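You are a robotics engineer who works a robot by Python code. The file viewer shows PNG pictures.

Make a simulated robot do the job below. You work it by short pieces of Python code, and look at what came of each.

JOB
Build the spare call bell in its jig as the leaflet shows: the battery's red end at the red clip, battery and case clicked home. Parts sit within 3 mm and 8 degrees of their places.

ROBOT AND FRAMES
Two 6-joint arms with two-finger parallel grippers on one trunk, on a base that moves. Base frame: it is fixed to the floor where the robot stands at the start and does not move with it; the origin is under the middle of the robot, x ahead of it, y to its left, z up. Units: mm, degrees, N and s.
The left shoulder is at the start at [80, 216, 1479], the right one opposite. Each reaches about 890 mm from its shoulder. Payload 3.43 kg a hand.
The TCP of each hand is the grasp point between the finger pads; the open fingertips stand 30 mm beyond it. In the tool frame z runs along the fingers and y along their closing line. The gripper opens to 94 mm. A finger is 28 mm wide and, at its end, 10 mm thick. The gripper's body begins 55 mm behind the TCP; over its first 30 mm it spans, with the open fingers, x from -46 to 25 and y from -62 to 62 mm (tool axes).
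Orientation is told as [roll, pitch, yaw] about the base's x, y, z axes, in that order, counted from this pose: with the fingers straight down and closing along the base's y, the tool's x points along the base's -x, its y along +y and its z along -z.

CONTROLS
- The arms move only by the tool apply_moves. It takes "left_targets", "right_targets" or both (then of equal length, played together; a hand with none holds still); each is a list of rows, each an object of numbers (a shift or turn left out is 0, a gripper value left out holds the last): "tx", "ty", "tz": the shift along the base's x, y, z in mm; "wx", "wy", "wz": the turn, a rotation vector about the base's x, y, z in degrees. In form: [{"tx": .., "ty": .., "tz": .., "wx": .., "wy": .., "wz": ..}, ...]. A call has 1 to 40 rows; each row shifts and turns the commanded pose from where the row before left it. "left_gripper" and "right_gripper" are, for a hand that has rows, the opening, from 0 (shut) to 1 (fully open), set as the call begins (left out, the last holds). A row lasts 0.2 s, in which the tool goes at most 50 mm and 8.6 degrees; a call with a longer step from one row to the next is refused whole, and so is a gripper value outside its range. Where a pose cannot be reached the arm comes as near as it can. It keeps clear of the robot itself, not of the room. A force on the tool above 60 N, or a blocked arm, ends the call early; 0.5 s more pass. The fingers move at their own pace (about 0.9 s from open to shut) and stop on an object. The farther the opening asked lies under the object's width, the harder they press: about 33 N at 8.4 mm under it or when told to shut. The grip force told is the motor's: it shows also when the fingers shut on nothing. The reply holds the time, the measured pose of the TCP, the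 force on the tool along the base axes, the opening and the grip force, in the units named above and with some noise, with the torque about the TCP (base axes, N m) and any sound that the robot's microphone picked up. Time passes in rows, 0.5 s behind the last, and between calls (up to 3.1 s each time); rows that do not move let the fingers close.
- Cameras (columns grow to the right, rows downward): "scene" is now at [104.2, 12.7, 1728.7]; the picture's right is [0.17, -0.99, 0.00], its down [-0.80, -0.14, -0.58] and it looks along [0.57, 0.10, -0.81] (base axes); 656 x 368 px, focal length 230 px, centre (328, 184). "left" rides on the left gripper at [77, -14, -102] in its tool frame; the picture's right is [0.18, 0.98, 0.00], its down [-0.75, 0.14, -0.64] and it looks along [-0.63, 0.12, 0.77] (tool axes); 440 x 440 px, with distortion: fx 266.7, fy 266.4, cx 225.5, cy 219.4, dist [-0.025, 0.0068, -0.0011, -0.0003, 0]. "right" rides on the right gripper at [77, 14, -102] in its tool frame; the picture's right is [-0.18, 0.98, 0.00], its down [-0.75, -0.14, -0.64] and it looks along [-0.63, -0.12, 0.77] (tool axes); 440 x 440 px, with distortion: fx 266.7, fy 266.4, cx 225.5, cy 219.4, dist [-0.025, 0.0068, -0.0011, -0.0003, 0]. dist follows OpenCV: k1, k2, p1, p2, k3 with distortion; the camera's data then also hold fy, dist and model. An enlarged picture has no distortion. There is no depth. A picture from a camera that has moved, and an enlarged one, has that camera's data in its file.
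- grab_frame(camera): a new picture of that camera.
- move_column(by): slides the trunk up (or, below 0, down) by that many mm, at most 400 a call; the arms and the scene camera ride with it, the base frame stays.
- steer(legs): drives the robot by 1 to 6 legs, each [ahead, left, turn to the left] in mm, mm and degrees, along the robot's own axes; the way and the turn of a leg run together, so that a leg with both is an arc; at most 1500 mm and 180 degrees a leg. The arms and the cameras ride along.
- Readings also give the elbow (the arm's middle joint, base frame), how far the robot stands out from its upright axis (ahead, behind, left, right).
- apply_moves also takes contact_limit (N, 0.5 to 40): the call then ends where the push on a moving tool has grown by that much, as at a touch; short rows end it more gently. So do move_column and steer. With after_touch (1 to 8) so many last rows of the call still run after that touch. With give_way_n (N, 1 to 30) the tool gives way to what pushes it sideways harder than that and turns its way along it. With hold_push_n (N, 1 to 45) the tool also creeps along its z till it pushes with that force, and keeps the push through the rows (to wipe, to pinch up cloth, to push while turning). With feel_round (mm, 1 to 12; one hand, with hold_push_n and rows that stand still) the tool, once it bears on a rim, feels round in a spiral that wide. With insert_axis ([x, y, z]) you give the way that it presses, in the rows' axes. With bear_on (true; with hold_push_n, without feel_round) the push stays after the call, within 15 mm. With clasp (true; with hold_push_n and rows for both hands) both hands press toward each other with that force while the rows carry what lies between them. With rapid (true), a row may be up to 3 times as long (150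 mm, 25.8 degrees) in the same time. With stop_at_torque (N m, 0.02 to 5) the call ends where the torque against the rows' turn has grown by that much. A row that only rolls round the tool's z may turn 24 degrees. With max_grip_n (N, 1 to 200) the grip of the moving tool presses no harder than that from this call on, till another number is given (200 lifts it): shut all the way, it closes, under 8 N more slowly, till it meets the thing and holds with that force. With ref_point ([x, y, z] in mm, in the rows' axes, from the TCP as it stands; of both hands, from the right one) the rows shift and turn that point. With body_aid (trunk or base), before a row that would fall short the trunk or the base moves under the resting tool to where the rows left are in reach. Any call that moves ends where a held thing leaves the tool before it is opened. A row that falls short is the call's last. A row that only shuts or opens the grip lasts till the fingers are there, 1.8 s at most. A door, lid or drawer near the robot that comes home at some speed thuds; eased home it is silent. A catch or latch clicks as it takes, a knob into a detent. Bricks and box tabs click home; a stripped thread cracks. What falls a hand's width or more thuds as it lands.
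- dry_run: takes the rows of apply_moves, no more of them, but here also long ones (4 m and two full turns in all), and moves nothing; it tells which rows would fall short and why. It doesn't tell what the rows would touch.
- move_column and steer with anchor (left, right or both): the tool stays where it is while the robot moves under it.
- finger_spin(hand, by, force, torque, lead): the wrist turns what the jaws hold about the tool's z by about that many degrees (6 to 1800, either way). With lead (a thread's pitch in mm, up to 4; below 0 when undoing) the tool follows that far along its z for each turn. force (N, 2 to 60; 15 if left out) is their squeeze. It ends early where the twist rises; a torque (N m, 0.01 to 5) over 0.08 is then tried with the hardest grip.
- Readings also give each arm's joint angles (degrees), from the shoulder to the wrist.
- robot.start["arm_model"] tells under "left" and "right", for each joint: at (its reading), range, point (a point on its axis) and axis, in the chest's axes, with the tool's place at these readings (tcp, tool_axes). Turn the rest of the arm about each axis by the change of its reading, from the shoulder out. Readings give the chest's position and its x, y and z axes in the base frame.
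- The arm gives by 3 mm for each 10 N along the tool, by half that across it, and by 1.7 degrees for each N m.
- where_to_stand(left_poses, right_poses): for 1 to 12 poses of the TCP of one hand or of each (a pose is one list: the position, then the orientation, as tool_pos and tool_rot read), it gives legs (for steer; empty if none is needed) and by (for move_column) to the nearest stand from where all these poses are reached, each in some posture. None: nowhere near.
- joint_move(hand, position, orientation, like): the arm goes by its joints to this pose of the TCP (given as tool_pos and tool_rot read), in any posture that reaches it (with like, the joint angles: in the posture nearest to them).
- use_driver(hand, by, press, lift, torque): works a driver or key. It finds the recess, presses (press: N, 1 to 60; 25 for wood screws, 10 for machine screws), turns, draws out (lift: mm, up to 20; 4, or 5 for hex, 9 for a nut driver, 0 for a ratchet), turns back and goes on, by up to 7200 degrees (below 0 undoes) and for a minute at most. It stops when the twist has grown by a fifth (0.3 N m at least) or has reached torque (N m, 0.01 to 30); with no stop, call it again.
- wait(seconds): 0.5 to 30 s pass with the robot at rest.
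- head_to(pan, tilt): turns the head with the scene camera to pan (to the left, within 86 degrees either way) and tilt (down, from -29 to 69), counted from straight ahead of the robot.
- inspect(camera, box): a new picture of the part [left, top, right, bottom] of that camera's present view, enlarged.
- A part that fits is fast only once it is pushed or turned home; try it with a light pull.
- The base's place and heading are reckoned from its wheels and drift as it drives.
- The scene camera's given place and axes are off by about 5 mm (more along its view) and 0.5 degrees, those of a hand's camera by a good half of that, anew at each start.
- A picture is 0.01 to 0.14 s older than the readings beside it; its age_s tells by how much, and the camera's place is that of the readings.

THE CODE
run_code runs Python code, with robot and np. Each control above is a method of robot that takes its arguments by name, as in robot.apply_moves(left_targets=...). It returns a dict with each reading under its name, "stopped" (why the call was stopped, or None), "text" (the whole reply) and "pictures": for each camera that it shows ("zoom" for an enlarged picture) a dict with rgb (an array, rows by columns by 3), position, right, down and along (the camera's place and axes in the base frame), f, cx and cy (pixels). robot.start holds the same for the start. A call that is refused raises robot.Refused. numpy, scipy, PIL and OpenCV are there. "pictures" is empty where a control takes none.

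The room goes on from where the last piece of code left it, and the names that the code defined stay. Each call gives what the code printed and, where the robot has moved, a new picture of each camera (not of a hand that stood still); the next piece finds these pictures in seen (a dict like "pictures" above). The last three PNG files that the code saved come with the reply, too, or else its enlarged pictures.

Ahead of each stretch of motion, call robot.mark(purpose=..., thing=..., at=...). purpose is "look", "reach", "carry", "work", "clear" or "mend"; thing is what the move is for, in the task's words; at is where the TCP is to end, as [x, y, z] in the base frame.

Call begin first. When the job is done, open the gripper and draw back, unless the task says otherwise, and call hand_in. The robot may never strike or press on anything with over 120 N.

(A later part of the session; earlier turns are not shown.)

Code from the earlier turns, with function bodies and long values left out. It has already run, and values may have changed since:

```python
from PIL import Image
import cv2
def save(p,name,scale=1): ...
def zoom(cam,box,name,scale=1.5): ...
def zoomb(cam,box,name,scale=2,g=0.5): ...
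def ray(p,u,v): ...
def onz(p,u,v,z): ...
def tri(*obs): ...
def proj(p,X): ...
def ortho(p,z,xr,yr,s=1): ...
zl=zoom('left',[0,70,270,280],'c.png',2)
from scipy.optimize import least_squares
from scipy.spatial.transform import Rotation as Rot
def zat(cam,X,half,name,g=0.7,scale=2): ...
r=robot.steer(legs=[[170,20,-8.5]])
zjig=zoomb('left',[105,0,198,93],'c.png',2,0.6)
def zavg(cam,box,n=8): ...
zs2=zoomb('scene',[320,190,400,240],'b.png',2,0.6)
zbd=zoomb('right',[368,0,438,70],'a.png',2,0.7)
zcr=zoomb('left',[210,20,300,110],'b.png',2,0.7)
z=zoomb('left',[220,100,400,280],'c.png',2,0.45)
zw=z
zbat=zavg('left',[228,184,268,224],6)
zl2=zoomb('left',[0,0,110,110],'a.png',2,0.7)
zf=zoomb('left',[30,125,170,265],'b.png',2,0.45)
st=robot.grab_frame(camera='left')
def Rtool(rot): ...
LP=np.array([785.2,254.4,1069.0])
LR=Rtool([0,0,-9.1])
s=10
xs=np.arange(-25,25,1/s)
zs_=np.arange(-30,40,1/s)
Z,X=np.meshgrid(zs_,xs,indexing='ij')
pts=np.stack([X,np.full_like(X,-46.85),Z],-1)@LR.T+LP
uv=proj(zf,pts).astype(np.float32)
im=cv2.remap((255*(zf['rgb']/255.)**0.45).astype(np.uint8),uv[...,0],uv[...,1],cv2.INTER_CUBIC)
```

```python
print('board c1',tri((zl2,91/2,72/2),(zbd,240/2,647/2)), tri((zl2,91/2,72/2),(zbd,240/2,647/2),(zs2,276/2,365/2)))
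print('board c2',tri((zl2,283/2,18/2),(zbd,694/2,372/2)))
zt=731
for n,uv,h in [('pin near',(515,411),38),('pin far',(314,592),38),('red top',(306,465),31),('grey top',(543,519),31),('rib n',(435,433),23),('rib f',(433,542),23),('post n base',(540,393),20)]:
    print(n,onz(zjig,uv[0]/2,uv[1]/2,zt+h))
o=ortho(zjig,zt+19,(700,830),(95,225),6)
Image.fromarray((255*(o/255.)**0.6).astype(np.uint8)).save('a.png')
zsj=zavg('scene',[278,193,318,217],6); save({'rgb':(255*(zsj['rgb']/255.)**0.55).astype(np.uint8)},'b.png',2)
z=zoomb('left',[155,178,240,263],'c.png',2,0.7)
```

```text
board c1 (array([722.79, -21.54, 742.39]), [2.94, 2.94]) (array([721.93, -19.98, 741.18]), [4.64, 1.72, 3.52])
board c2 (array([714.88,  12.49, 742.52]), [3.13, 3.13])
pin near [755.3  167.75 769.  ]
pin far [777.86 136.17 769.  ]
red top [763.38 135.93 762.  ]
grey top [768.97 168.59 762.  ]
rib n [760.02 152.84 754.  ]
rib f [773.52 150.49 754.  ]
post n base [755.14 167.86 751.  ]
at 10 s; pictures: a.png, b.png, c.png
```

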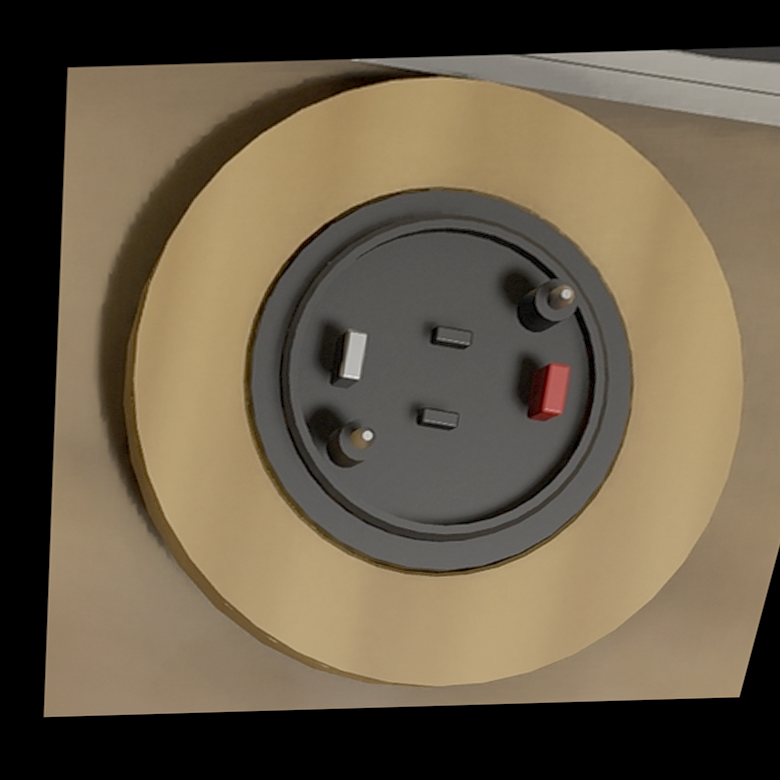

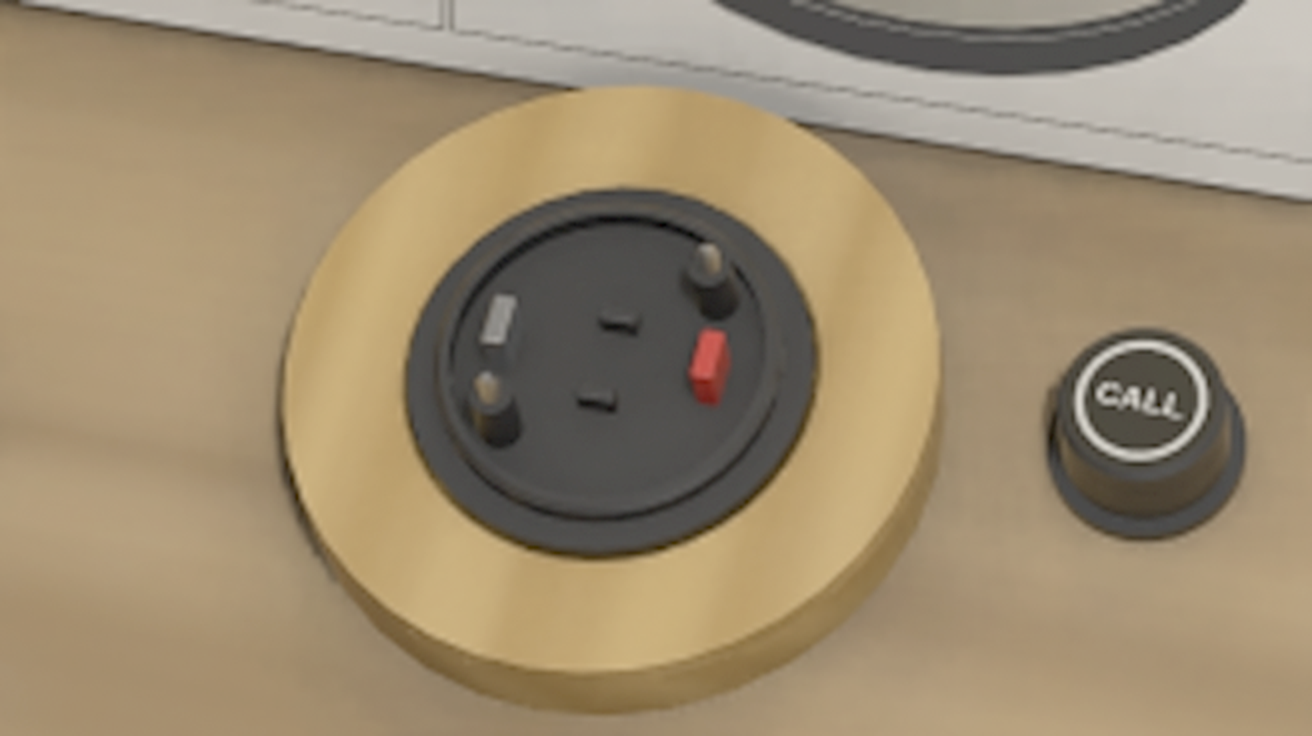

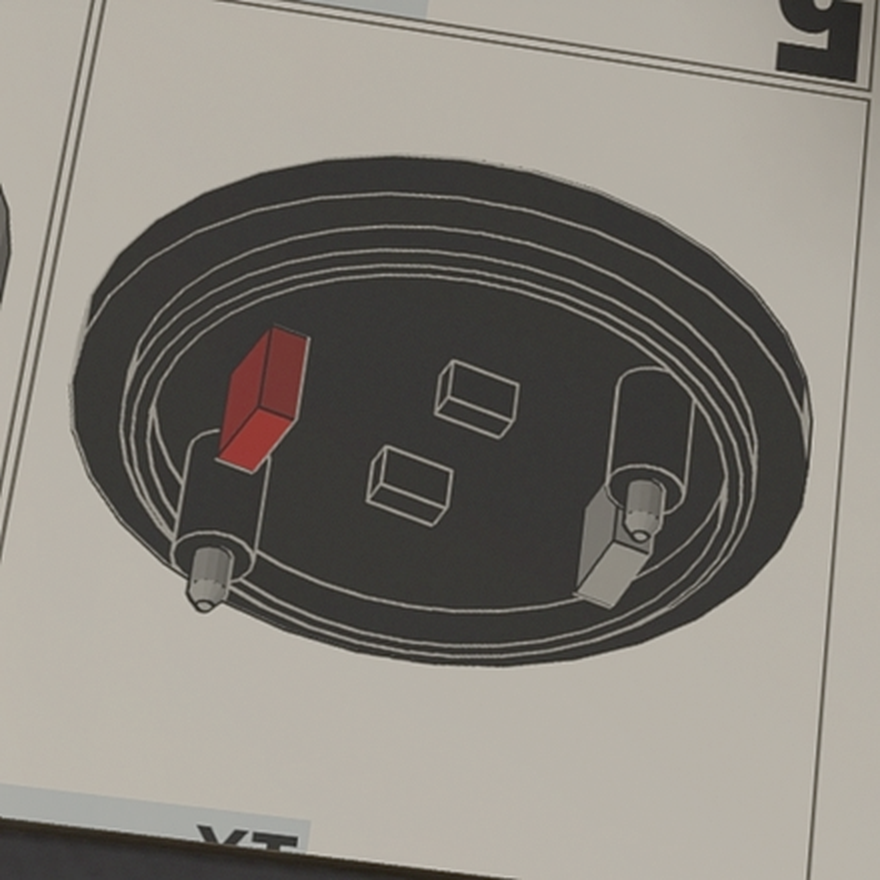

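```python
AM=robot.start['arm_model']
def fk(hand,q,links=False):
    m=AM[hand];R=np.eye(3);t=np.zeros(3);pts=[]
    for i in range(7):
        ax=np.array(m['axis'][i]);p=np.array(m['point'][i])
        pts.append(R@p+t)
        if np.linalg.norm(ax)<.5: continue
        Ri=Rot.from_rotvec(ax/np.linalg.norm(ax)*np.radians(q[i]-m['at'][i])).as_matrix()
        t=t+R@(p-Ri@p);R=R@Ri
    P_=R@np.array(m['tcp'])+t;RR=R@np.array(m['tool_axes']).T
    return (P_,RR,pts) if links else (P_,RR)
def Rz(a): return Rot.from_euler('z',a,degrees=True).as_matrix()
def Ry(a): return Rot.from_euler('y',a,degrees=True).as_matrix()
def Rx(a): return Rot.from_euler('x',a,degrees=True).as_matrix()
D0=np.diag([-1,1,-1.])
def rpy(R): return Rot.from_matrix(R@D0).as_euler('xyz',degrees=True)
idx=[0,1,3,4,5,6]
def ik(hand,p,R,chest,q0):
    c,h=chest
    pl=Rz(-h)@(np.array(p)-c);Rl=Rz(-h)@R
    def f(x):
        q=np.zeros(7);q[idx]=x;P_,RR=fk(hand,q)
        return np.r_[P_-pl,200*Rot.from_matrix(RR@Rl.T).as_rotvec()]
    s=least_squares(f,np.array(q0,float)[idx],method='lm')
    q=np.zeros(7);q[idx]=s.x;q=(q+180)%360-180
    rg=np.array(AM[hand]['range'])[idx]
    return q,round(float(np.linalg.norm(s.fun)),1),round(float(np.min(np.minimum(q[idx]-rg[:,0],rg[:,1]-q[idx]))),1)
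def lean(head,pitch,flip=True,roll=0):
    # fingers point toward heading, 'pitch' from vertical; flip: camera on the upper side
    return Rz(head)@Rx(roll)@Ry(-pitch)@Rz(180 if flip else 0)@D0
print(lean(0,45))
def tcp_for(apex,R,flip=True): return np.array(apex)-R@np.array([-14 if flip else 14,0,30])
qL=[14.4,27.4,0,87.3,0,-100,-14.4];qR=[-11.9,20.6,0,79.2,0,-99.9,11.9]
for (ah,lf,dz) in [(100,40,-150),(130,40,-120),(160,40,-100),(160,60,-60),(190,50,-60),(220,50,0)]:
    c=np.array([172.5,8,1479+dz])+Rz(-9)@np.array([ah,lf,0]);ch=(c,-9)
    print((ah,lf,dz),c)
    R=lean(-28,45);print('  pick',ik('left',tcp_for([1028,300,741],R),R,ch,qL[:6]+[130]))
    print('  pick up',ik('left',tcp_for([930,370,860],R),R,ch,qL[:6]+[130]))
    R=lean(80,45);print('  place',ik('left',tcp_for([766,153,766],R),R,ch,qL[:6]+[-80]))
    print('  place up',ik('left',tcp_for([766,153,830],R),R,ch,qL[:6]+[-80]))
    R=Rz(0)@D0;print('  R jig',ik('right',[766,153,795],R,ch,qR)); print('  R case',ik('right',[682,-173,775],R,ch,qR))
```

```text
[[ 0.71 -0.    0.71]
 [-0.   -1.    0.  ]
 [ 0.71 -0.   -0.71]]
(100, 40, -150) [ 277.53   31.86 1329.  ]
  pick (array([ 24.76,  32.51,   0.  ,  40.82,  42.65, -46.21, 113.39]), 0.0, 38.8)
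  pick up (array([ 36.71,  16.33,   0.  ,  88.24,  36.66, -78.03, 125.19]), 0.0, 37.0)
  place (array([ -24.76,   10.46,    0.  ,   79.45,  -42.43, -106.5 ,  -72.64]), 0.0, 8.5)
  place up (array([ -24.76,   10.28,    0.  ,   91.18,  -45.47, -114.83,  -81.2 ]), 0.0, 0.2)
  R jig (array([-47.02,  37.42,   0.  ,  47.68,   0.01, -85.12,  38.03]), 0.0, 29.9)
  R case (array([-12.29,   0.57,   0.  ,  98.36,   0.  , -98.95,   3.3 ]), 0.0, 16.1)
(130, 40, -120) [ 307.16   27.17 1359.  ]
  pick (array([ 26.22,  28.59,   0.  ,  41.73,  45.21, -45.01, 109.07]), 0.0, 39.7)
  pick up (array([ 39.09,  12.  ,   0.  ,  88.86,  38.12, -76.49, 120.99]), 0.0, 38.5)
  place (array([ -26.6 ,    6.68,    0.  ,   78.87,  -41.18, -104.47,  -68.2 ]), 0.0, 10.5)
  place up (array([ -26.6 ,    5.72,    0.  ,   91.6 ,  -43.9 , -113.16,  -76.6 ]), 0.0, 1.8)
  R jig (array([-49.34,  33.96,   0.  ,  48.31,   0.01, -82.28,  40.34]), 0.0, 32.7)
  R case (array([-13.4 ,  -4.03,   0.  ,  97.95,   0.  , -93.94,   4.4 ]), 0.0, 21.1)
(160, 40, -100) [ 336.79   22.48 1379.  ]
  pick (array([ 27.85,  24.06,   0.  ,  45.32,  46.38, -45.45, 106.62]), 0.0, 43.3)
  pick up (array([ 41.75,   8.15,   0.  ,  90.33,  39.42, -76.28, 117.35]), 0.0, 38.7)
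  place (array([ -28.7 ,    2.98,    0.  ,   79.7 ,  -40.09, -103.66,  -64.64]), 0.0, 11.3)
  place up (array([ -28.7 ,    1.51,    0.  ,   93.01,  -42.66, -112.56,  -72.87]), 0.0, 2.4)
  R jig (array([-51.83,  30.49,   0.  ,  50.58,   0.02, -81.09,  42.83]), 0.0, 33.9)
  R case (array([-14.72,  -8.35,   0.  ,  98.65,   0.  , -90.32,   5.72]), 0.0, 24.7)
(160, 60, -60) [ 339.92   42.23 1419.  ]
  pick (array([ 25.64,  29.89,   0.  ,  26.51,  57.98, -35.87,  92.75]), 0.0, 24.5)
  pick up (array([ 39.59,   6.2 ,   0.  ,  85.6 ,  40.02, -69.76, 114.62]), 0.0, 45.2)
  place (array([-31.38,   6.94,   0.  ,  67.3 , -38.09, -98.75, -57.14]), 0.0, 16.2)
  place up (array([ -31.38,    3.8 ,    0.  ,   83.12,  -40.05, -108.62,  -65.36]), 0.0, 6.4)
  R jig (array([-50.44,  30.06,   0.  ,  43.72,   0.02, -73.8 ,  41.44]), 0.0, 41.2)
  R case (array([-10.98,  -7.95,   0.  ,  90.99,   0.  , -83.05,   1.99]), 0.0, 31.9)
(190, 50, -60) [ 367.98   27.66 1419.  ]
  pick (array([ 28.54,  22.1 ,   0.  ,  40.19,  52.23, -41.29,  98.2 ]), 0.0, 38.2)
  pick up (array([ 43.65,   3.63,   0.  ,  88.72,  41.1 , -72.82, 111.75]), 0.0, 42.2)
  place (array([ -32.56,    1.64,    0.  ,   73.73,  -37.75, -100.35,  -56.94]), 0.0, 14.6)
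  place up (array([ -32.55,   -1.18,    0.  ,   88.81,  -39.84, -109.92,  -64.89]), 0.0, 5.1)
  R jig (array([-53.83,  27.29,   0.  ,  48.43,   0.02, -75.73,  44.84]), 0.0, 39.3)
  R case (array([-14.28, -12.15,   0.  ,  94.82,   0.  , -82.69,   5.29]), 0.0, 32.3)
(220, 50, 0) [ 397.61   22.97 1479.  ]
  pick (array([ 30.  ,  30.13,   0.  ,  12.48,  75.05, -32.17,  68.48]), 9.7, 10.5)
  pick up (array([ 46.97,   1.84,   0.  ,  79.9 ,  44.44, -67.27, 101.49]), 0.0, 47.7)
  place (array([-35.45,   2.72,   0.  ,  60.33, -35.68, -92.07, -47.35]), 0.0, 22.9)
  place up (array([ -35.44,   -2.68,    0.  ,   79.31,  -36.75, -103.05,  -55.44]), 0.0, 12.0)
  R jig (array([-56.72,  32.56,   0.  ,  26.79,   0.02, -59.36,  47.72]), 0.0, 24.8)
  R case (array([-16.04, -13.28,   0.  ,  84.34,   0.  , -71.08,   7.05]), 0.0, 43.9)
at 10 s; pictures: none, as the robot has not moved
```

```python
from scipy.spatial.transform import Slerp
ST={'left_tool_pos':[785.2,254.4,1069.0],'left_tool_rot':[0,0,-9.1],'right_tool_pos':[698.5,-193.8,965.8],'right_tool_rot':[0,0,-9.0],
    'left_joint angles':[14.4,27.4,0,87.3,0,-114.7,-14.4],'right_joint angles':[-11.9,20.6,0,79.2,0,-99.8,11.9],'chest position':[172.5,8,1479.1],'robot x, y, heading':[171.8,8.5,-9.0],'left_gripper_width':93.7,'right_gripper_width':93.9}
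def upd(r):
    for k,v in r.items():
        if k not in('pictures','text'): ST[k]=v
    return r
def pose(h): return np.array(ST[h+'_tool_pos'],float),Rtool(ST[h+'_tool_rot'])
def chest(): return np.array(ST['chest position'],float),ST['robot x, y, heading'][2]
def rows_from(poses):
    rows=[]
    for (p0,R0),(p1,R1) in zip(poses[:-1],poses[1:]):
        d=p1-p0;w=np.degrees(Rot.from_matrix(R1@R0.T).as_rotvec())
        rows.append(dict(tx=float(d[0]),ty=float(d[1]),tz=float(d[2]),wx=float(w[0]),wy=float(w[1]),wz=float(w[2])))
    return rows
def resample(dense,vmm=35,vdeg=8,ease=True):
    ps=np.array([p for p,_ in dense]);Rs=Rot.from_matrix([R for _,R in dense])
    ds=np.maximum(np.linalg.norm(np.diff(ps,axis=0),axis=1)/vmm,np.degrees((Rs[1:]*Rs[:-1].inv()).magnitude())/vdeg)+1e-9
    s=np.r_[0,np.cumsum(ds)];L=s[-1]
    if ease and L>1.5:
        n=int(np.ceil(L-1));w=np.r_[.5,np.ones(n),.5]
    else: w=np.ones(max(1,int(np.ceil(L))))
    t=np.clip(np.r_[0,np.cumsum(w)]/w.sum()*L,0,L)
    sl=Slerp(s,Rs)
    return [(np.array([np.interp(x,s,ps[:,k]) for k in range(3)]),sl(x).as_matrix()) for x in t]
def smooth(wps,it=3):
    # Chaikin corner cutting on poses
    def mix(a,b,t): return (a[0]*(1-t)+b[0]*t,Slerp([0,1],Rot.from_matrix([a[1],b[1]]))(t).as_matrix())
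    for _ in range(it):
        if len(wps)<3: break
        n=[wps[0]]
        for i,(a,b) in enumerate(zip(wps[:-1],wps[1:])):
            if i>0:n.append(mix(a,b,.25))
            if i<len(wps)-2:n.append(mix(a,b,.75))
        wps=n+[wps[-1]]
    return wps
def plan(h,wps,vmm=35,vdeg=8,sm=True,ease=True):
    w=[pose(h)]+[(np.array(p,float),R) for p,R in wps]
    return resample(smooth(w) if sm else w,vmm,vdeg,ease)
def show(h,r=None):
    print(h,'pos',ST[h+'_tool_pos'],'rot',ST[h+'_tool_rot'],'F',ST.get(h+'_ft_force'),'M',ST.get(h+'_moment'),'w',ST.get(h+'_gripper_width'),'g',ST.get(h+'_grasp_force'),'q',ST[h+'_joint angles'],'chest',ST['chest position'],'t',ST.get('t'))
    if r is not None:
        known=('t:','left_','right_','trunk travel','robot x','stands out','chest ','head pan')
        for l in r['text'].split('\n'):
            if not l.startswith(known) or 'mean' in l: print('   >>',l)
        if r['stopped']: print('   STOP',r['stopped'])
def go(h,wps,grip=None,vmm=35,vdeg=8,sm=True,ease=True,still=0,**kw):
    rows=rows_from(plan(h,wps,vmm,vdeg,sm,ease))+[{'tx':0}]*still
    a={h+'_targets':rows}
    if grip is not None:a[h+'_gripper']=grip
    r=upd(robot.apply_moves(**a,**kw));show(h,r);return r
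def shot(cam,box,name=None,n=3,g=0.6,scale=2,gain=1):
    z=zavg(cam,[float(b) for b in box],n)
    if cam!='scene': z['tool']=pose(cam);z['width']=ST[cam+'_gripper_width']
    if name: save({'rgb':(255*np.clip(gain*z['f32']/255.,0,1)**g).astype(np.uint8)},name,scale)
    return z
def shot_at(cam,X,half,name=None,**kw):
    p=robot.grab_frame(camera=cam)['pictures'][cam]
    u,v=proj(p,X);H,W=p['rgb'].shape[:2];hv=half*H/W
    u=min(max(u,half),W-half);v=min(max(v,hv),H-hv)
    return shot(cam,[u-half,v-hv,u+half,v+hv],name,**kw)
CAL={'L1':shot('left',[85,125,158,198]),'L2':shot('left',[275,160,348,233]),'R1':shot('right',[100,160,173,233]),'R2':shot('right',[280,125,353,198])}
J0=shot('left',[114,10,188,84]);B0=shot('left',[60,10,134,84]);C0=shot('right',[197,28,271,102]);BD0=shot('right',[366,0,440,74])
g=lambda z:(255*(z['f32']/255)**.5).astype(np.uint8)
Image.fromarray(np.vstack([np.hstack([g(CAL['L1']),g(CAL['L2'])]),np.hstack([g(CAL['R1']),g(CAL['R2'])])])).resize((1320,1320),Image.LANCZOS).save('a.png')
Rp=lean(-28,45)
tp=tcp_for([771,349,855+100],Rp)
pl=plan('left',[(tp,Rp)])
q=ST['left_joint angles']
for p,R in pl[::2]:
    q,e,m=ik('left',p,R,chest(),q);print(p,q,e,m)
print(robot.dry_run(left_targets=rows_from(pl))['text'])
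```

```text
[ 785.2  254.4 1069. ] [  14.25   27.23    0.     87.62    0.   -114.87  -14.34] 0.0 0.1
[ 783.47  261.54 1063.08] [  16.8    27.61    0.     85.76    4.62 -114.93   -4.28] 0.0 0.1
[ 781.17  271.05 1055.19] [  20.25   27.62    0.     83.77   10.89 -114.13    8.93] 0.0 0.9
[ 778.86  280.57 1047.29] [  23.7    27.03    0.     82.4    17.02 -112.4    21.85] 0.0 2.6
[ 776.56  290.08 1039.4 ] [  27.05   25.85    0.     81.69   22.75 -109.79   34.43] 0.0 5.2
[ 774.26  299.6  1031.5 ] [  30.22   24.13    0.     81.64   27.9  -106.38   46.69] 0.0 8.6
[ 771.95  309.11 1023.61] [  33.12   21.91    0.     82.17   32.31 -102.24   58.71] 0.0 12.8
[ 769.65  318.63 1015.72] [ 35.68  19.3    0.    83.21  35.85 -97.42  70.6 ] 0.0 17.6
[ 767.35  328.14 1007.82] [ 37.78  16.41   0.    84.63  38.41 -91.98  82.53] 0.0 23.0
[765.04 337.66 999.93] [ 39.36  13.39   0.    86.28  39.85 -86.02  94.73] 0.0 29.0
[762.74 347.17 992.03] [ 40.31  10.4    0.    88.    40.02 -79.68 107.49] 0.0 35.3
[761.01 354.31 986.11] [ 40.58   8.29   0.    89.23  39.18 -74.81 117.65] 0.0 40.2
every row is in reach
at 10 s; pictures: scene, a.png
```

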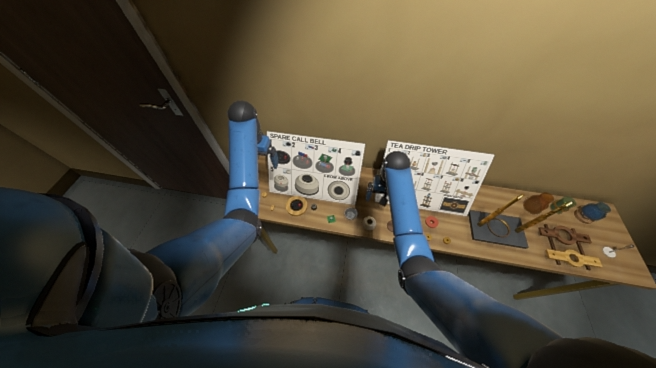

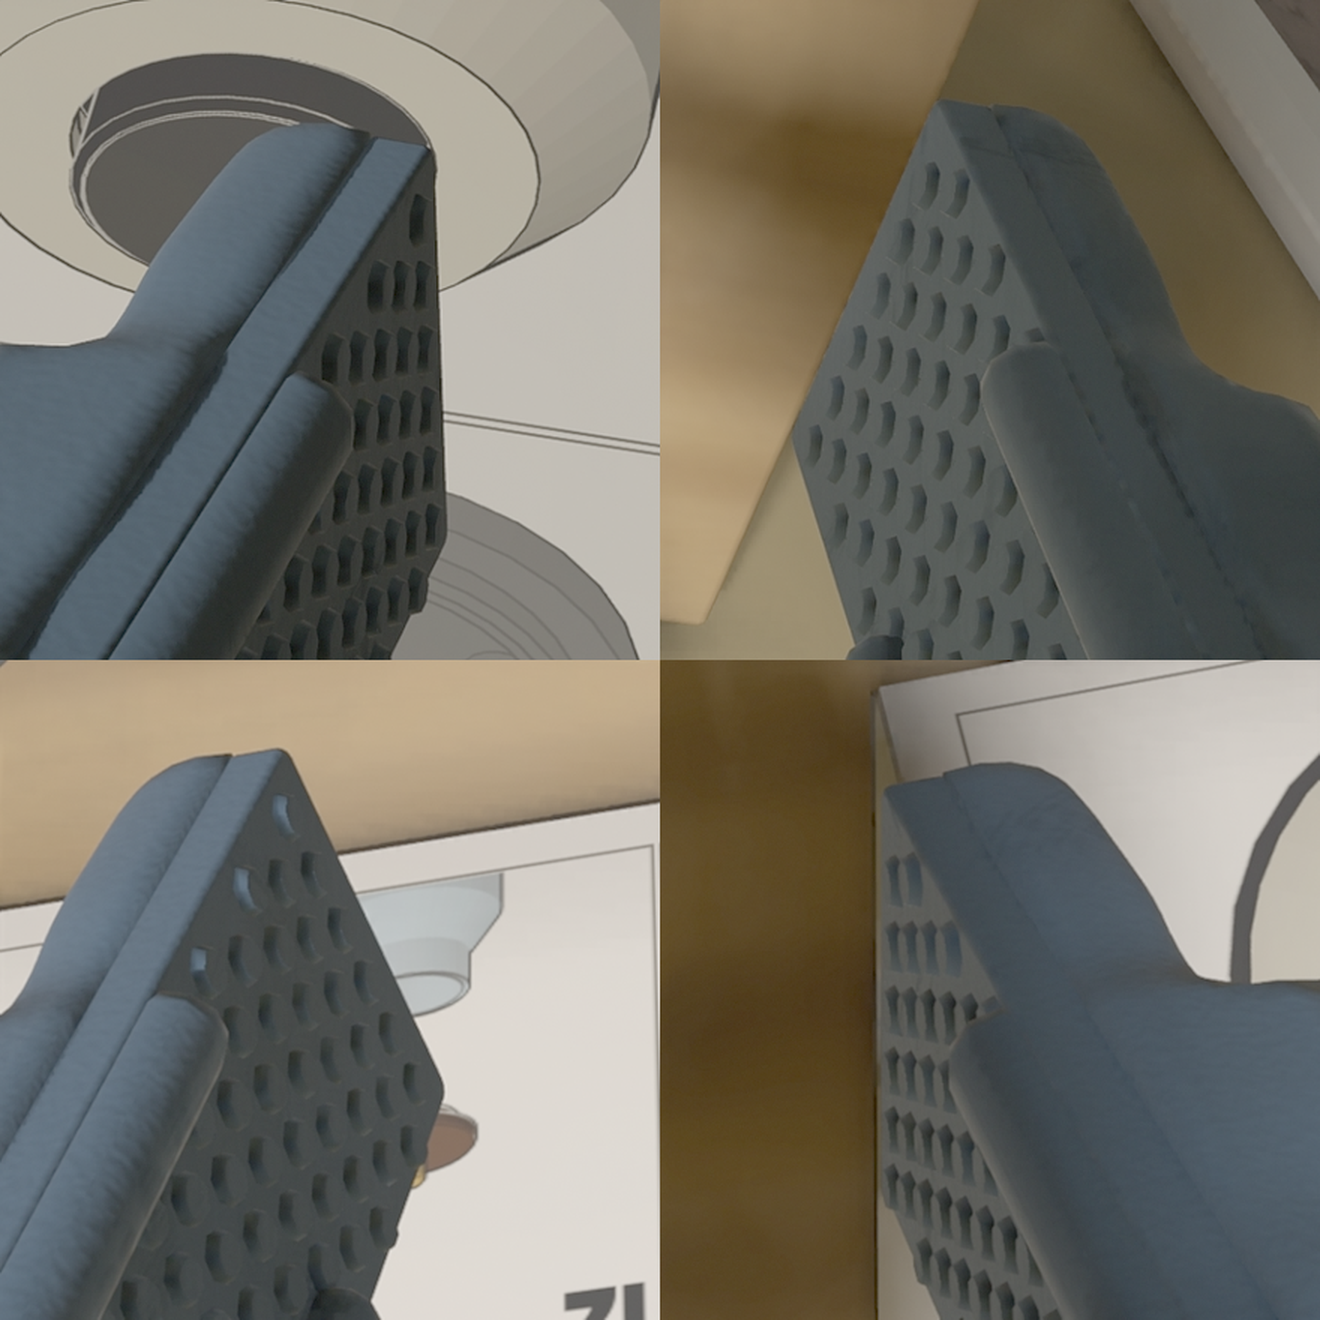

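```python
def tray(z,u,v):
    o,d=ray(z,u,v);p,R=z['tool'];return R.T@(o-p),R.T@d
def ton(z,u,v,k,val):
    o,d=tray(z,u,v);return o+d*(val-o[k])/d[k]
cor={'L1':[(433,147),(446,540)],'L2':[(941-660,98),(791-660,432)],'R1':[(286,748-660),(445,1092-660)],'R2':[(884-660,788-660),(875-660,1187-660)]}
for k,v in cor.items():
    print(k,[ton(CAL[k],u/1.5,w/1.5,2,30) for u,w in v],tray(CAL[k],0,0)[0])
print('pad thick',ton(CAL['L1'],372/1.5,136/1.5,2,30),ton(CAL['L1'],300/1.5,123/1.5,2,30))
print('rail',ton(CAL['L1'],295/1.5,373/1.5,0,10),ton(CAL['L1'],340/1.5,395/1.5,0,10),'outer',ton(CAL['L1'],115/1.5,335/1.5,0,10),ton(CAL['L1'],235/1.5,160/1.5,0,10))
```

```text
L1 [array([  9.7 , -51.94,  30.  ]), array([-17.69, -52.02,  30.  ])] [  75.36  -15.11 -102.  ]
L2 [array([10.01, 43.17, 30.  ]), array([-16.86,  42.86,  30.  ])] [  75.36  -15.11 -102.  ]
R1 [array([ 15.74, -49.16,  30.  ]), array([-11.39, -49.27,  30.  ])] [  78.23   15.76 -100.6 ]
R2 [array([16.17, 45.16, 30.  ]), array([-10.86,  44.7 ,  30.  ])] [  78.23   15.76 -100.6 ]
pad thick [  9.72 -55.39  30.  ] [  9.75 -59.44  30.  ]
rail [ 10.   -51.44   2.82] [ 10.   -48.9    1.49] outer [ 10.   -60.26   3.61] [ 10.   -61.02  23.7 ]
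at 10 s; pictures: none, as the robot has not moved
```

```python
robot.mark(purpose='reach',thing='battery',at=[1018,305,772])
r=go('left',[(tp,Rp)],grip=0.32)
r=upd(robot.move_column(by=-100));show('left',r);show('right')
```

```text
left pos [762.3, 356.0, 985.6] rot [0.2, 45.1, 152.1] F [-0.1, -1.1, 0.6] M [-0.03, -0.01, 0.0] w 30.0 g 0.1 q [40.9, 8.6, 0.0, 88.8, 39.6, -74.9, 117.2] chest [174.7, 7.5, 1478.0] t 14.4
   >> left joints allow a turn about the tool's z of: [290.0, -50.0]
left pos [762.4, 356.4, 885.6] rot [0.2, 45.1, 152.2] F [-0.5, 0.5, -0.4] M [0.0, -0.01, -0.03] w 30.0 g 0.1 q [40.9, 8.5, 0.0, 88.9, 39.5, -74.9, 117.3] chest [173.7, 8.5, 1378.7] t 16.1
right pos [700.5, -193.5, 866.4] rot [0.0, 0.0, -9.0] F [0.5, 0.4, 0.6] M [0.0, -0.01, -0.01] w 93.9 g 0.1 q [-12.0, 20.6, 0.0, 79.3, 0.0, -99.8, 11.9] chest [173.7, 8.5, 1378.7] t 16.1
at 16 s; pictures: scene, right, left
```

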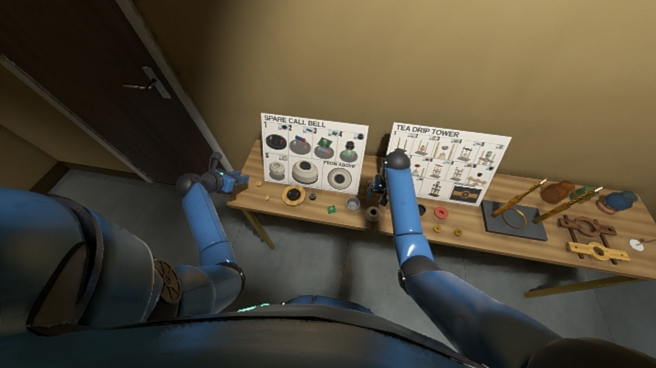

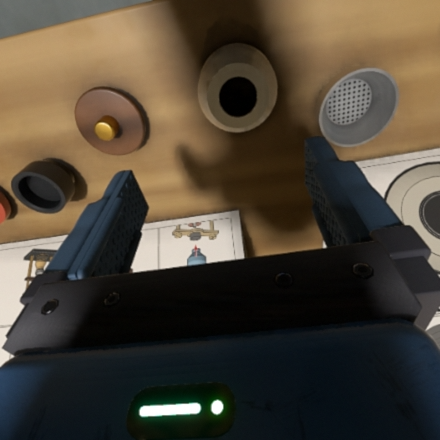

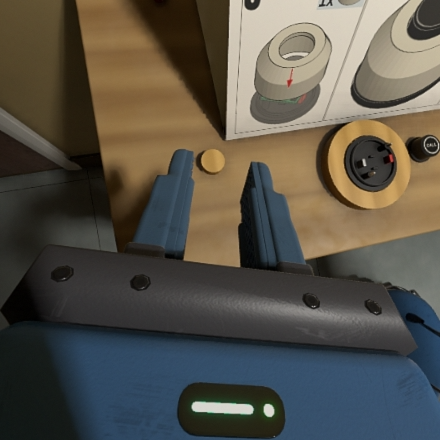

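```python
C1=shot('right',[187,36,289,138])
LF1=shot('left',[160,110,280,230])
robot.mark(purpose='reach',thing='battery',at=[1018,305,772])
r=upd(robot.steer(legs=[[170,40,0]],anchor='right'));show('left',r);show('right');print(ST['robot x, y, heading'])
```

```text
left pos [942.1, 366.3, 886.0] rot [0.2, 45.2, 151.9] F [-0.2, 0.2, 0.2] M [-0.02, -0.02, 0.0] w 30.0 g 0.0 q [40.9, 8.5, 0.0, 88.8, 39.6, -74.9, 117.3] chest [351.1, 20.0, 1380.3] t 20.4
right pos [702.7, -194.7, 866.6] rot [0.0, 0.0, -9.3] F [-0.8, 0.7, -0.7] M [0.01, 0.06, 0.0] w 93.9 g 0.1 q [-11.2, -7.1, 0.0, 113.7, 0.0, -106.6, 11.2] chest [351.1, 20.0, 1380.3] t 20.4
[352.1, 19.6, -9.2]
at 20 s; pictures: scene, left, 121_zoom.png, 122_zoom.png, 123_zoom.png
```

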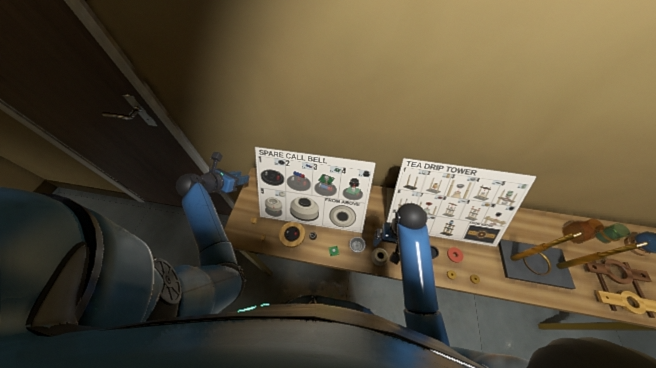

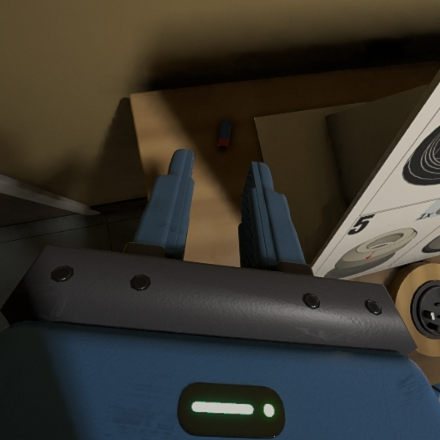

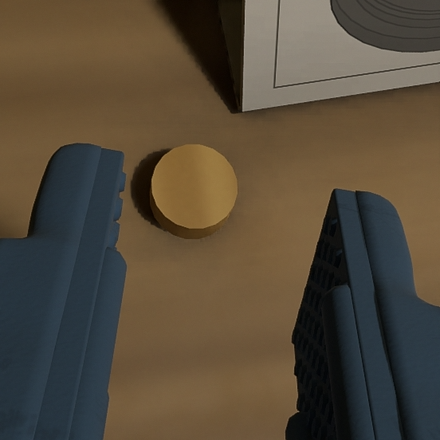

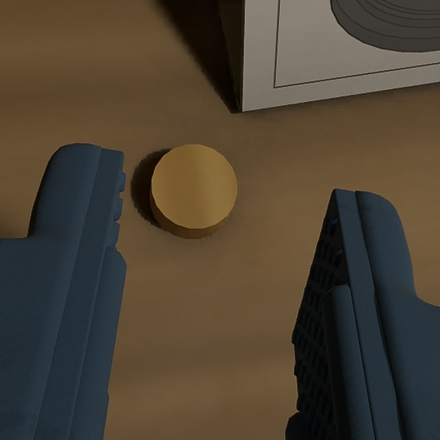

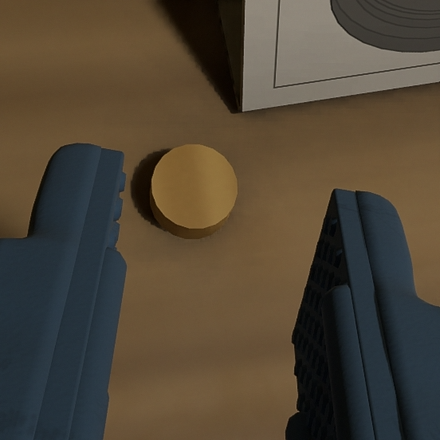

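```python
def Rc(p):
    M=np.stack([p['right'],p['down'],p['along']],1);U,_,Vt=np.linalg.svd(M);return U@Vt
OFF={}
for h in('left','right'):
    p=robot.start['pictures'][h];Rt=Rtool(robot.start[h+'_tool_rot']);pt=np.array(robot.start[h+'_tool_pos'])
    OFF[h]=(Rt.T@(p['position']-pt),Rt.T@Rc(p));print(h,OFF[h][0],np.round(OFF[h][1].T,4).tolist())
def tool_of(p,h):
    Rt=Rc(p)@OFF[h][1].T;return p['position']-Rt@OFF[h][0],Rt
COR={'left':np.zeros(6),'right':np.zeros(6)}
def fix(p,h,c=None):
    c=COR[h] if c is None else c
    pt,Rt=tool_of(p,h);q=dict(p);q['position']=pt+Rt@(OFF[h][0]+c[:3])
    M=Rt@Rot.from_rotvec(np.radians(c[3:])).as_matrix()@OFF[h][1]
    q['right'],q['down'],q['along']=M.T;q['tool']=(pt,Rt);return q
BT1=shot('left',[188,98,262,172],'a.png',n=6,gain=2.5)
print(tool_of(BT1,'left')[0],rpy(tool_of(BT1,'left')[1]),Rc(BT1)-Rc(seen['left']))
FO={'left':[(CAL['L1'],433/1.5,147/1.5,1,-1),(CAL['L1'],446/1.5,540/1.5,-1,-1),(CAL['L2'],281/1.5,98/1.5,1,1),(CAL['L2'],131/1.5,432/1.5,-1,1),(LF1,124,151,1,-1),(LF1,333,188,1,1),(LF1,293,341,-1,1)],
 'right':[(CAL['R1'],286/1.5,88/1.5,1,-1),(CAL['R1'],445/1.5,432/1.5,-1,-1),(CAL['R2'],224/1.5,128/1.5,1,1),(CAL['R2'],215/1.5,527/1.5,-1,1)]}
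def fres(h,c,hw,gp):
    o=[]
    for z,u,v,sx,sy in FO[h]:
        q=fix(z,h,c);pt,Rt=q['tool'];o+=list((proj(q,pt+Rt@np.array([sx*hw,sy*(z['width']/2+gp),30]))-[u,v])/1.5)
    return o
def f(x): return np.r_[fres('left',x[:6],x[12],x[13]),fres('right',x[6:12],x[12],x[13]),x[:3]/4,x[3:6]/.3,x[6:9]/4,x[9:12]/.3,(x[12]-13.5)/.7,(x[13]-.8)/.5]
s=least_squares(f,np.r_[np.zeros(12),13.5,.8]);print(s.x,s.fun)
COR['left']=s.x[:6];COR['right']=s.x[6:12]
z=shot('left',[120,40,440,360],'b.png',gain=1.5,g=.5)
```

```text
left [  77.12  -17.3  -103.53] [[0.1848, 0.9828, 0.0006], [-0.7556, 0.1425, -0.6394], [-0.6284, 0.1177, 0.7689]]
right [  78.81   15.16 -102.26] [[-0.1818, 0.9833, -0.0014], [-0.7532, -0.1402, -0.6426], [-0.6321, -0.1157, 0.7662]]
[941.61 361.65 885.24] [  0.3   45.04 151.91] [[0. 0. 0.]
 [0. 0. 0.]
 [0. 0. 0.]]
[ 1.73  6.02  1.05 -0.26 -0.08 -0.03 -1.58  1.54 -0.27 -0.35 -0.03  0.08
 13.74  0.77] [-0.31 -0.23  0.33  0.74 -0.79 -0.46  0.35  2.85  0.02  0.43  0.53 -0.25
  0.35 -4.78 -0.45 -0.34  0.27 -0.38 -1.34  0.81  1.74 -0.19  0.43  1.5
  0.26 -0.86 -0.26 -0.09 -0.39  0.38 -0.07 -1.17 -0.11  0.28  0.34 -0.05]
at 20 s; pictures: a.png, b.png
```

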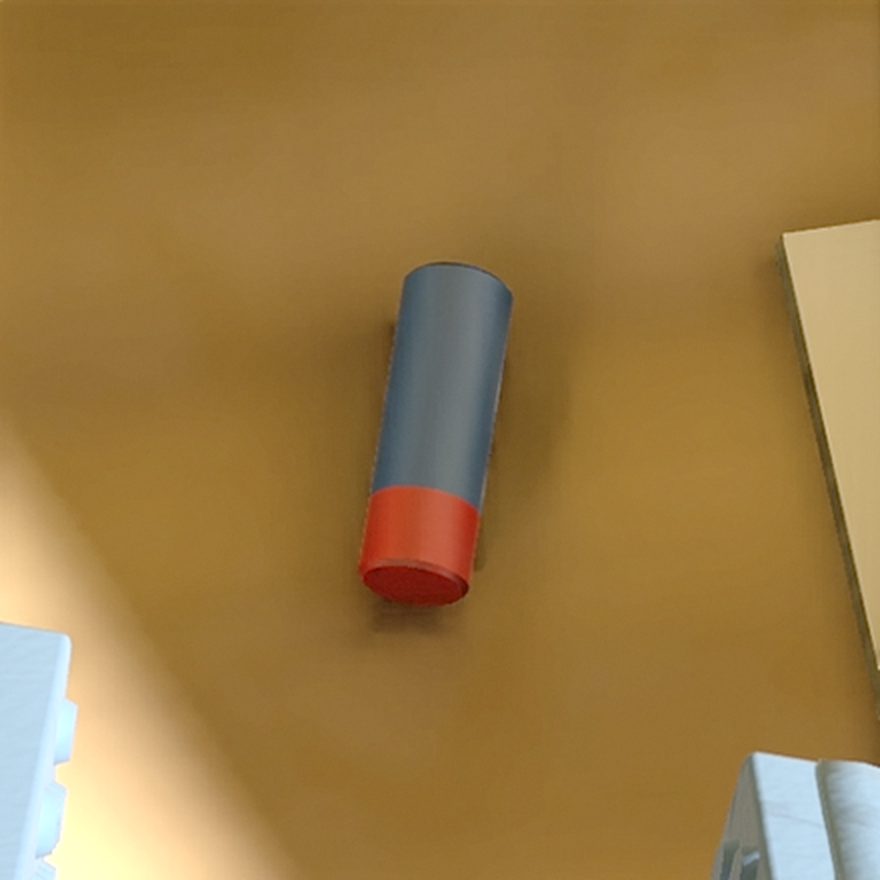

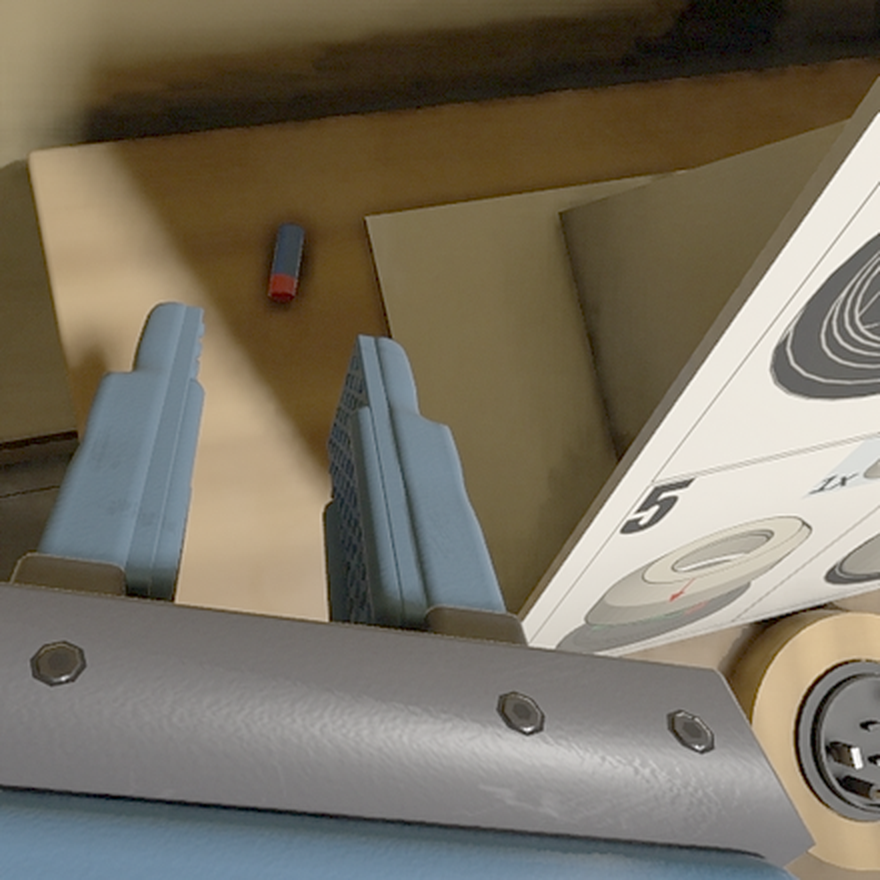

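```python
def pose(h): return tool_of(robot.grab_frame(camera=h)['pictures'][h],h)
LV=fix(z,'left')
print('board',tri((fix(zl2,'left'),91/2,72/2),(fix(zbd,'right'),240/2,647/2)),tri((fix(zl2,'left'),283/2,18/2),(fix(zbd,'right'),694/2,372/2)))
b=fix(BT1,'left')
for zt in(730,735,740):
    c=[onz(b,u/2,v/2,zt+5.15) for u,v in[(403,280),(513,294),(360,572),(471,588)]]
    bl=(c[0]+c[1])/2;rd=(c[2]+c[3])/2
    print(zt,(bl+rd)/2,'len',np.linalg.norm(bl-rd),'dia',np.linalg.norm(c[0]-c[1]),np.linalg.norm(c[2]-c[3]),'head',np.degrees(np.arctan2(*(bl-rd)[[1,0]])))
print('foot corner',onz(b,783/2,234/2,738),'BL',onz(LV,524/2,628/2,742),'strut',onz(LV,560/2,212/2,738),onz(LV,617/2,458/2,738),'table corner',onz(LV,30/2,153/2,735))
print(onz(fix(LF1,'left'),242,111,736))
```

```text
board (array([725.03, -15.6 , 737.95]), [0.97, 0.97]) (array([717.03,  18.88, 738.52]), [1.21, 1.21])
730 [1027.15  303.46  735.15] len 28.224401215457714 dia 10.278265720329872 10.278257424085574 head -28.866414091726558
735 [1025.45  304.83  740.15] len 27.71724228038623 dia 10.093577504721177 10.093569357550683 head -28.86641409172633
740 [1023.75  306.21  745.15] len 27.210083345314548 dia 9.90888928911263 9.90888129101564 head -28.866414091726316
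foot corner [1034.13  266.52  738.  ] BL [857.23 268.07 742.  ] strut [1011.14  184.86  738.  ] [905.6 201.7 738. ] table corner [1098.36  383.81  735.  ]
[842.64 295.32 736.  ]
at 20 s; pictures: none, as the robot has not moved
```

```python
Rp=lean(-28.9,45);hd=Rz(-28.9)[:,0]
AP=np.array([-13.75,0,30])
def tcp_for(apex,R): return np.array(apex,float)-R@AP
def apex(): p,R=pose('left');return p+R@AP
bat=np.array([1025.3,305,741.])
robot.mark(purpose='reach',thing='battery',at=list(tcp_for(bat-[0,0,4],Rp)))
r=go('left',[(tcp_for(bat-hd*12+[0,0,24],Rp),Rp)],grip=0.25,vmm=25,still=1)
print(apex(),pose('left')[0])
BT2=shot_at('left',bat,45,'a.png',n=6,gain=2.5)
```

```text
left pos [1005.3, 321.4, 796.8] rot [-0.2, 45.0, 151.1] F [0.3, -0.3, 0.8] M [0.02, -0.03, 0.0] w 23.0 g 0.0 q [31.7, 17.5, 0.0, 60.4, 42.6, -54.5, 110.3] chest [351.5, 20.2, 1380.3] t 22.1
   >> left joints allow a turn about the tool's z of: [280.0, -60.0]
[1016.09  311.52  764.04] [1006.14  316.95  795.03]
at 22 s; pictures: scene, left, a.png
```

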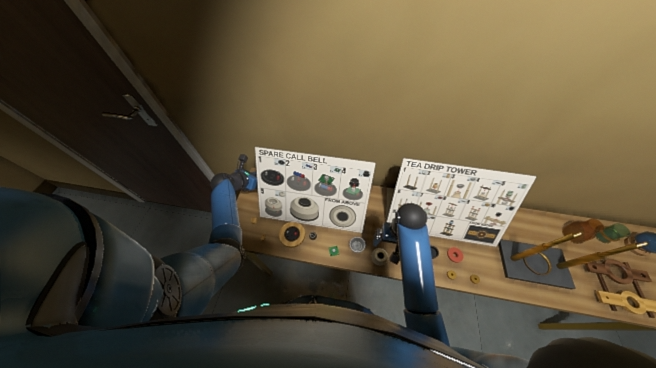

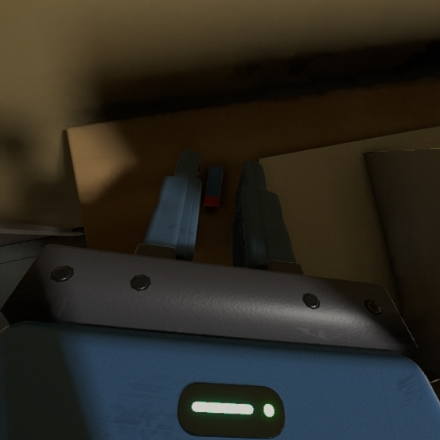

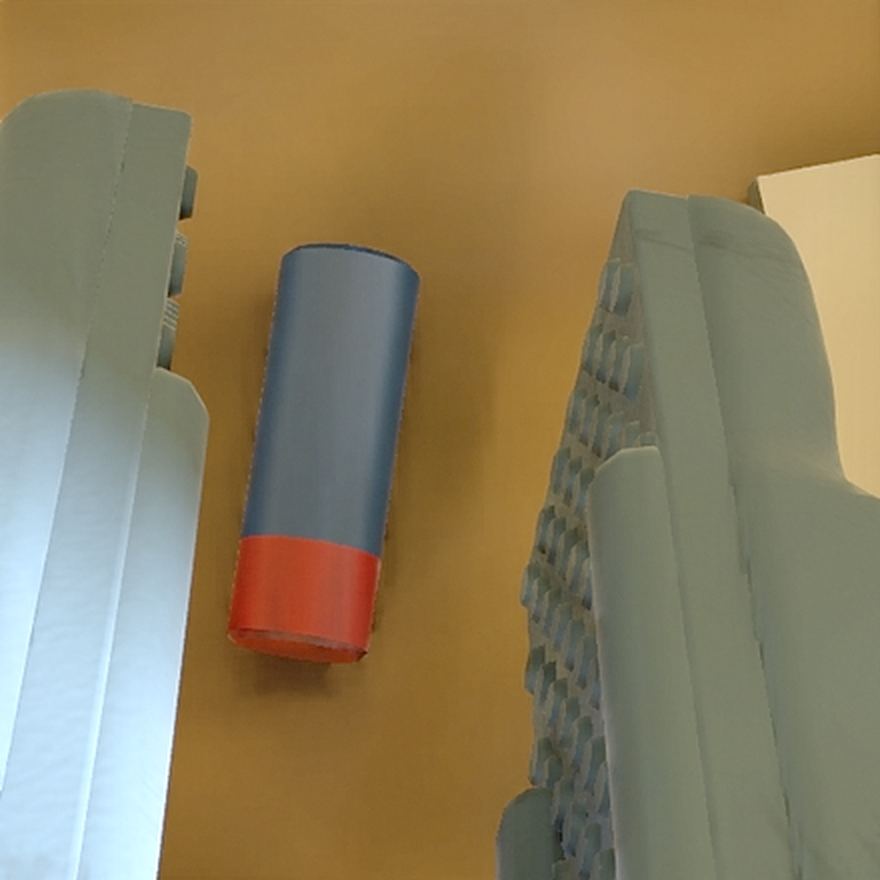

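```python
pt=np.array(r['left_tool_pos']);Rt=Rtool(r['left_tool_rot'])
for n,p in [('reply',r['pictures'].get('left')),('BT2',BT2),('seen',seen['left']),('grab',robot.grab_frame(camera='left')['pictures']['left'])]:
    if p is not None: print(n,p['position'],Rt.T@(p['position']-pt),np.degrees(Rot.from_matrix(Rt.T@Rc(p)@OFF['left'][1].T).as_rotvec()))
p=robot.grab_frame(camera='right')['pictures']['right'];pt2=np.array(r['right_tool_pos']);Rt2=Rtool(r['right_tool_rot']);print('right',Rt2.T@(p['position']-pt2))
for rr in (robot.start,r):
    CA=np.array(rr['chest axes']).T
    for h in('left','right'):
        P_,R_=fk(h,rr[h+'_joint angles']);print(h,'fk',CA@P_+rr['chest position'],rpy(CA@R_),'read',rr[h+'_tool_pos'],rr[h+'_tool_rot'])
print(r['text'])
print(robot.grab_frame(camera='left')['text'])
```

```text
BT2 [998.6 340.6 922.9] [ 78.46 -13.92 -99.83] [-0.12 -0.29  0.08]
seen [998.6 340.6 922.9] [ 78.46 -13.92 -99.83] [-0.12 -0.29  0.08]
grab [998.6 340.6 922.9] [ 78.46 -13.92 -99.83] [-0.12 -0.29  0.08]
right [  77.83   14.92 -100.5 ]
left fk [ 569.16  341.02 1069.77] [-0.   -0.   -0.01] read [567.9, 341.6, 1068.0] [0.0, -0.1, 0.0]
right fk [ 552.11 -116.28  966.84] [-0.03  0.1   0.01] read [551.6, -116.2, 964.8] [0.0, 0.1, -0.1]
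left fk [1004.85  321.32  798.36] [ -0.21  44.96 150.93] read [1005.3, 321.4, 796.8] [-0.2, 45.0, 151.1]
right fk [ 702.29 -194.94  866.64] [ 0.   -0.02 -9.22] read [702.9, -194.6, 866.4] [0.0, 0.0, -9.3]
t: 22.1
left_tool_pos: [1005.3, 321.4, 796.8]
left_tool_rot: [-0.2, 45.0, 151.1]
left_ft_force: [0.3, -0.3, 0.8]
left_moment: [0.02, -0.03, 0.0]
left_gripper_width: 23.0
left_grasp_force: 0.0
left_joint angles: [31.7, 17.5, 0.0, 60.4, 42.6, -54.5, 110.3]
left_elbow: [600.0, 271.7, 1045.9]
right_tool_pos: [702.9, -194.6, 866.4]
right_tool_rot: [0.0, 0.0, -9.3]
right_ft_force: [1.1, 0.2, 0.5]
right_moment: [0.02, 0.01, -0.01]
right_gripper_width: 93.9
right_grasp_force: 0.1
right_joint angles: [-11.2, -7.1, 0.0, 113.7, 0.0, -106.6, 11.2]
right_elbow: [386.9, -206.3, 1013.3]
left joints allow a turn about the tool's z of: [280.0, -60.0]
trunk travel left (down, up): [-711.0, 129.0]
robot x, y, heading: [352.1, 19.6, -9.2]
stands out: [633.0, 380.0, 511.0, 327.0]
chest position: [351.5, 20.2, 1380.3]
chest axes: [[0.9871, -0.1603, 0.0], [0.1603, 0.9871, 0.0], [0.0, 0.0, 1.0]]
head pan, tilt: [9.9, 58.0]
taken
at 22 s; pictures: none, as the robot has not moved
```

```python
b1=fix(BT1,'left');b2=fix(BT2,'left')
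print('foot',tri((b1,783/2,234/2),(b2,757/2,177/2)))
c1=[(403,280),(513,294),(360,572),(471,588)];c2=[(280,258),(420,275),(227,636),(369,655)]
for a,b in zip(c1,c2): print(tri((b1,a[0]/2,a[1]/2),(b2,b[0]/2,b[1]/2)))
print('red band top',tri((b1,425/2,488/2),(b2,310/2,537/2)))
zc=shot('left',[40,100,114,174],'a.png',gain=2)
pt,Rt=b2['tool']
for sx,sy in[(1,-1),(1,1),(-1,1),(-1,-1)]: print(sx,sy,2*proj(b2,pt+Rt@np.array([sx*13.75,sy*(11.5+.8),30])))
```

```text
foot (array([1034.26,  267.16,  737.95]), [0.64, 0.64])
(array([1038.98,  303.98,  742.87]), [0.6, 0.6])
(array([1034.44,  295.16,  743.62]), [0.57, 0.57])
(array([1015.24,  317.06,  742.32]), [0.62, 0.62])
(array([1010.5 ,  308.31,  743.1 ]), [0.59, 0.59])
red band top (array([1019.38,  309.66,  745.94]), [0.5, 0.5])
1 -1 [191.57 111.78]
1 1 [628.83 186.81]
-1 1 [527.2  580.15]
-1 -1 [135.39 520.6 ]
at 22 s; pictures: a.png
```

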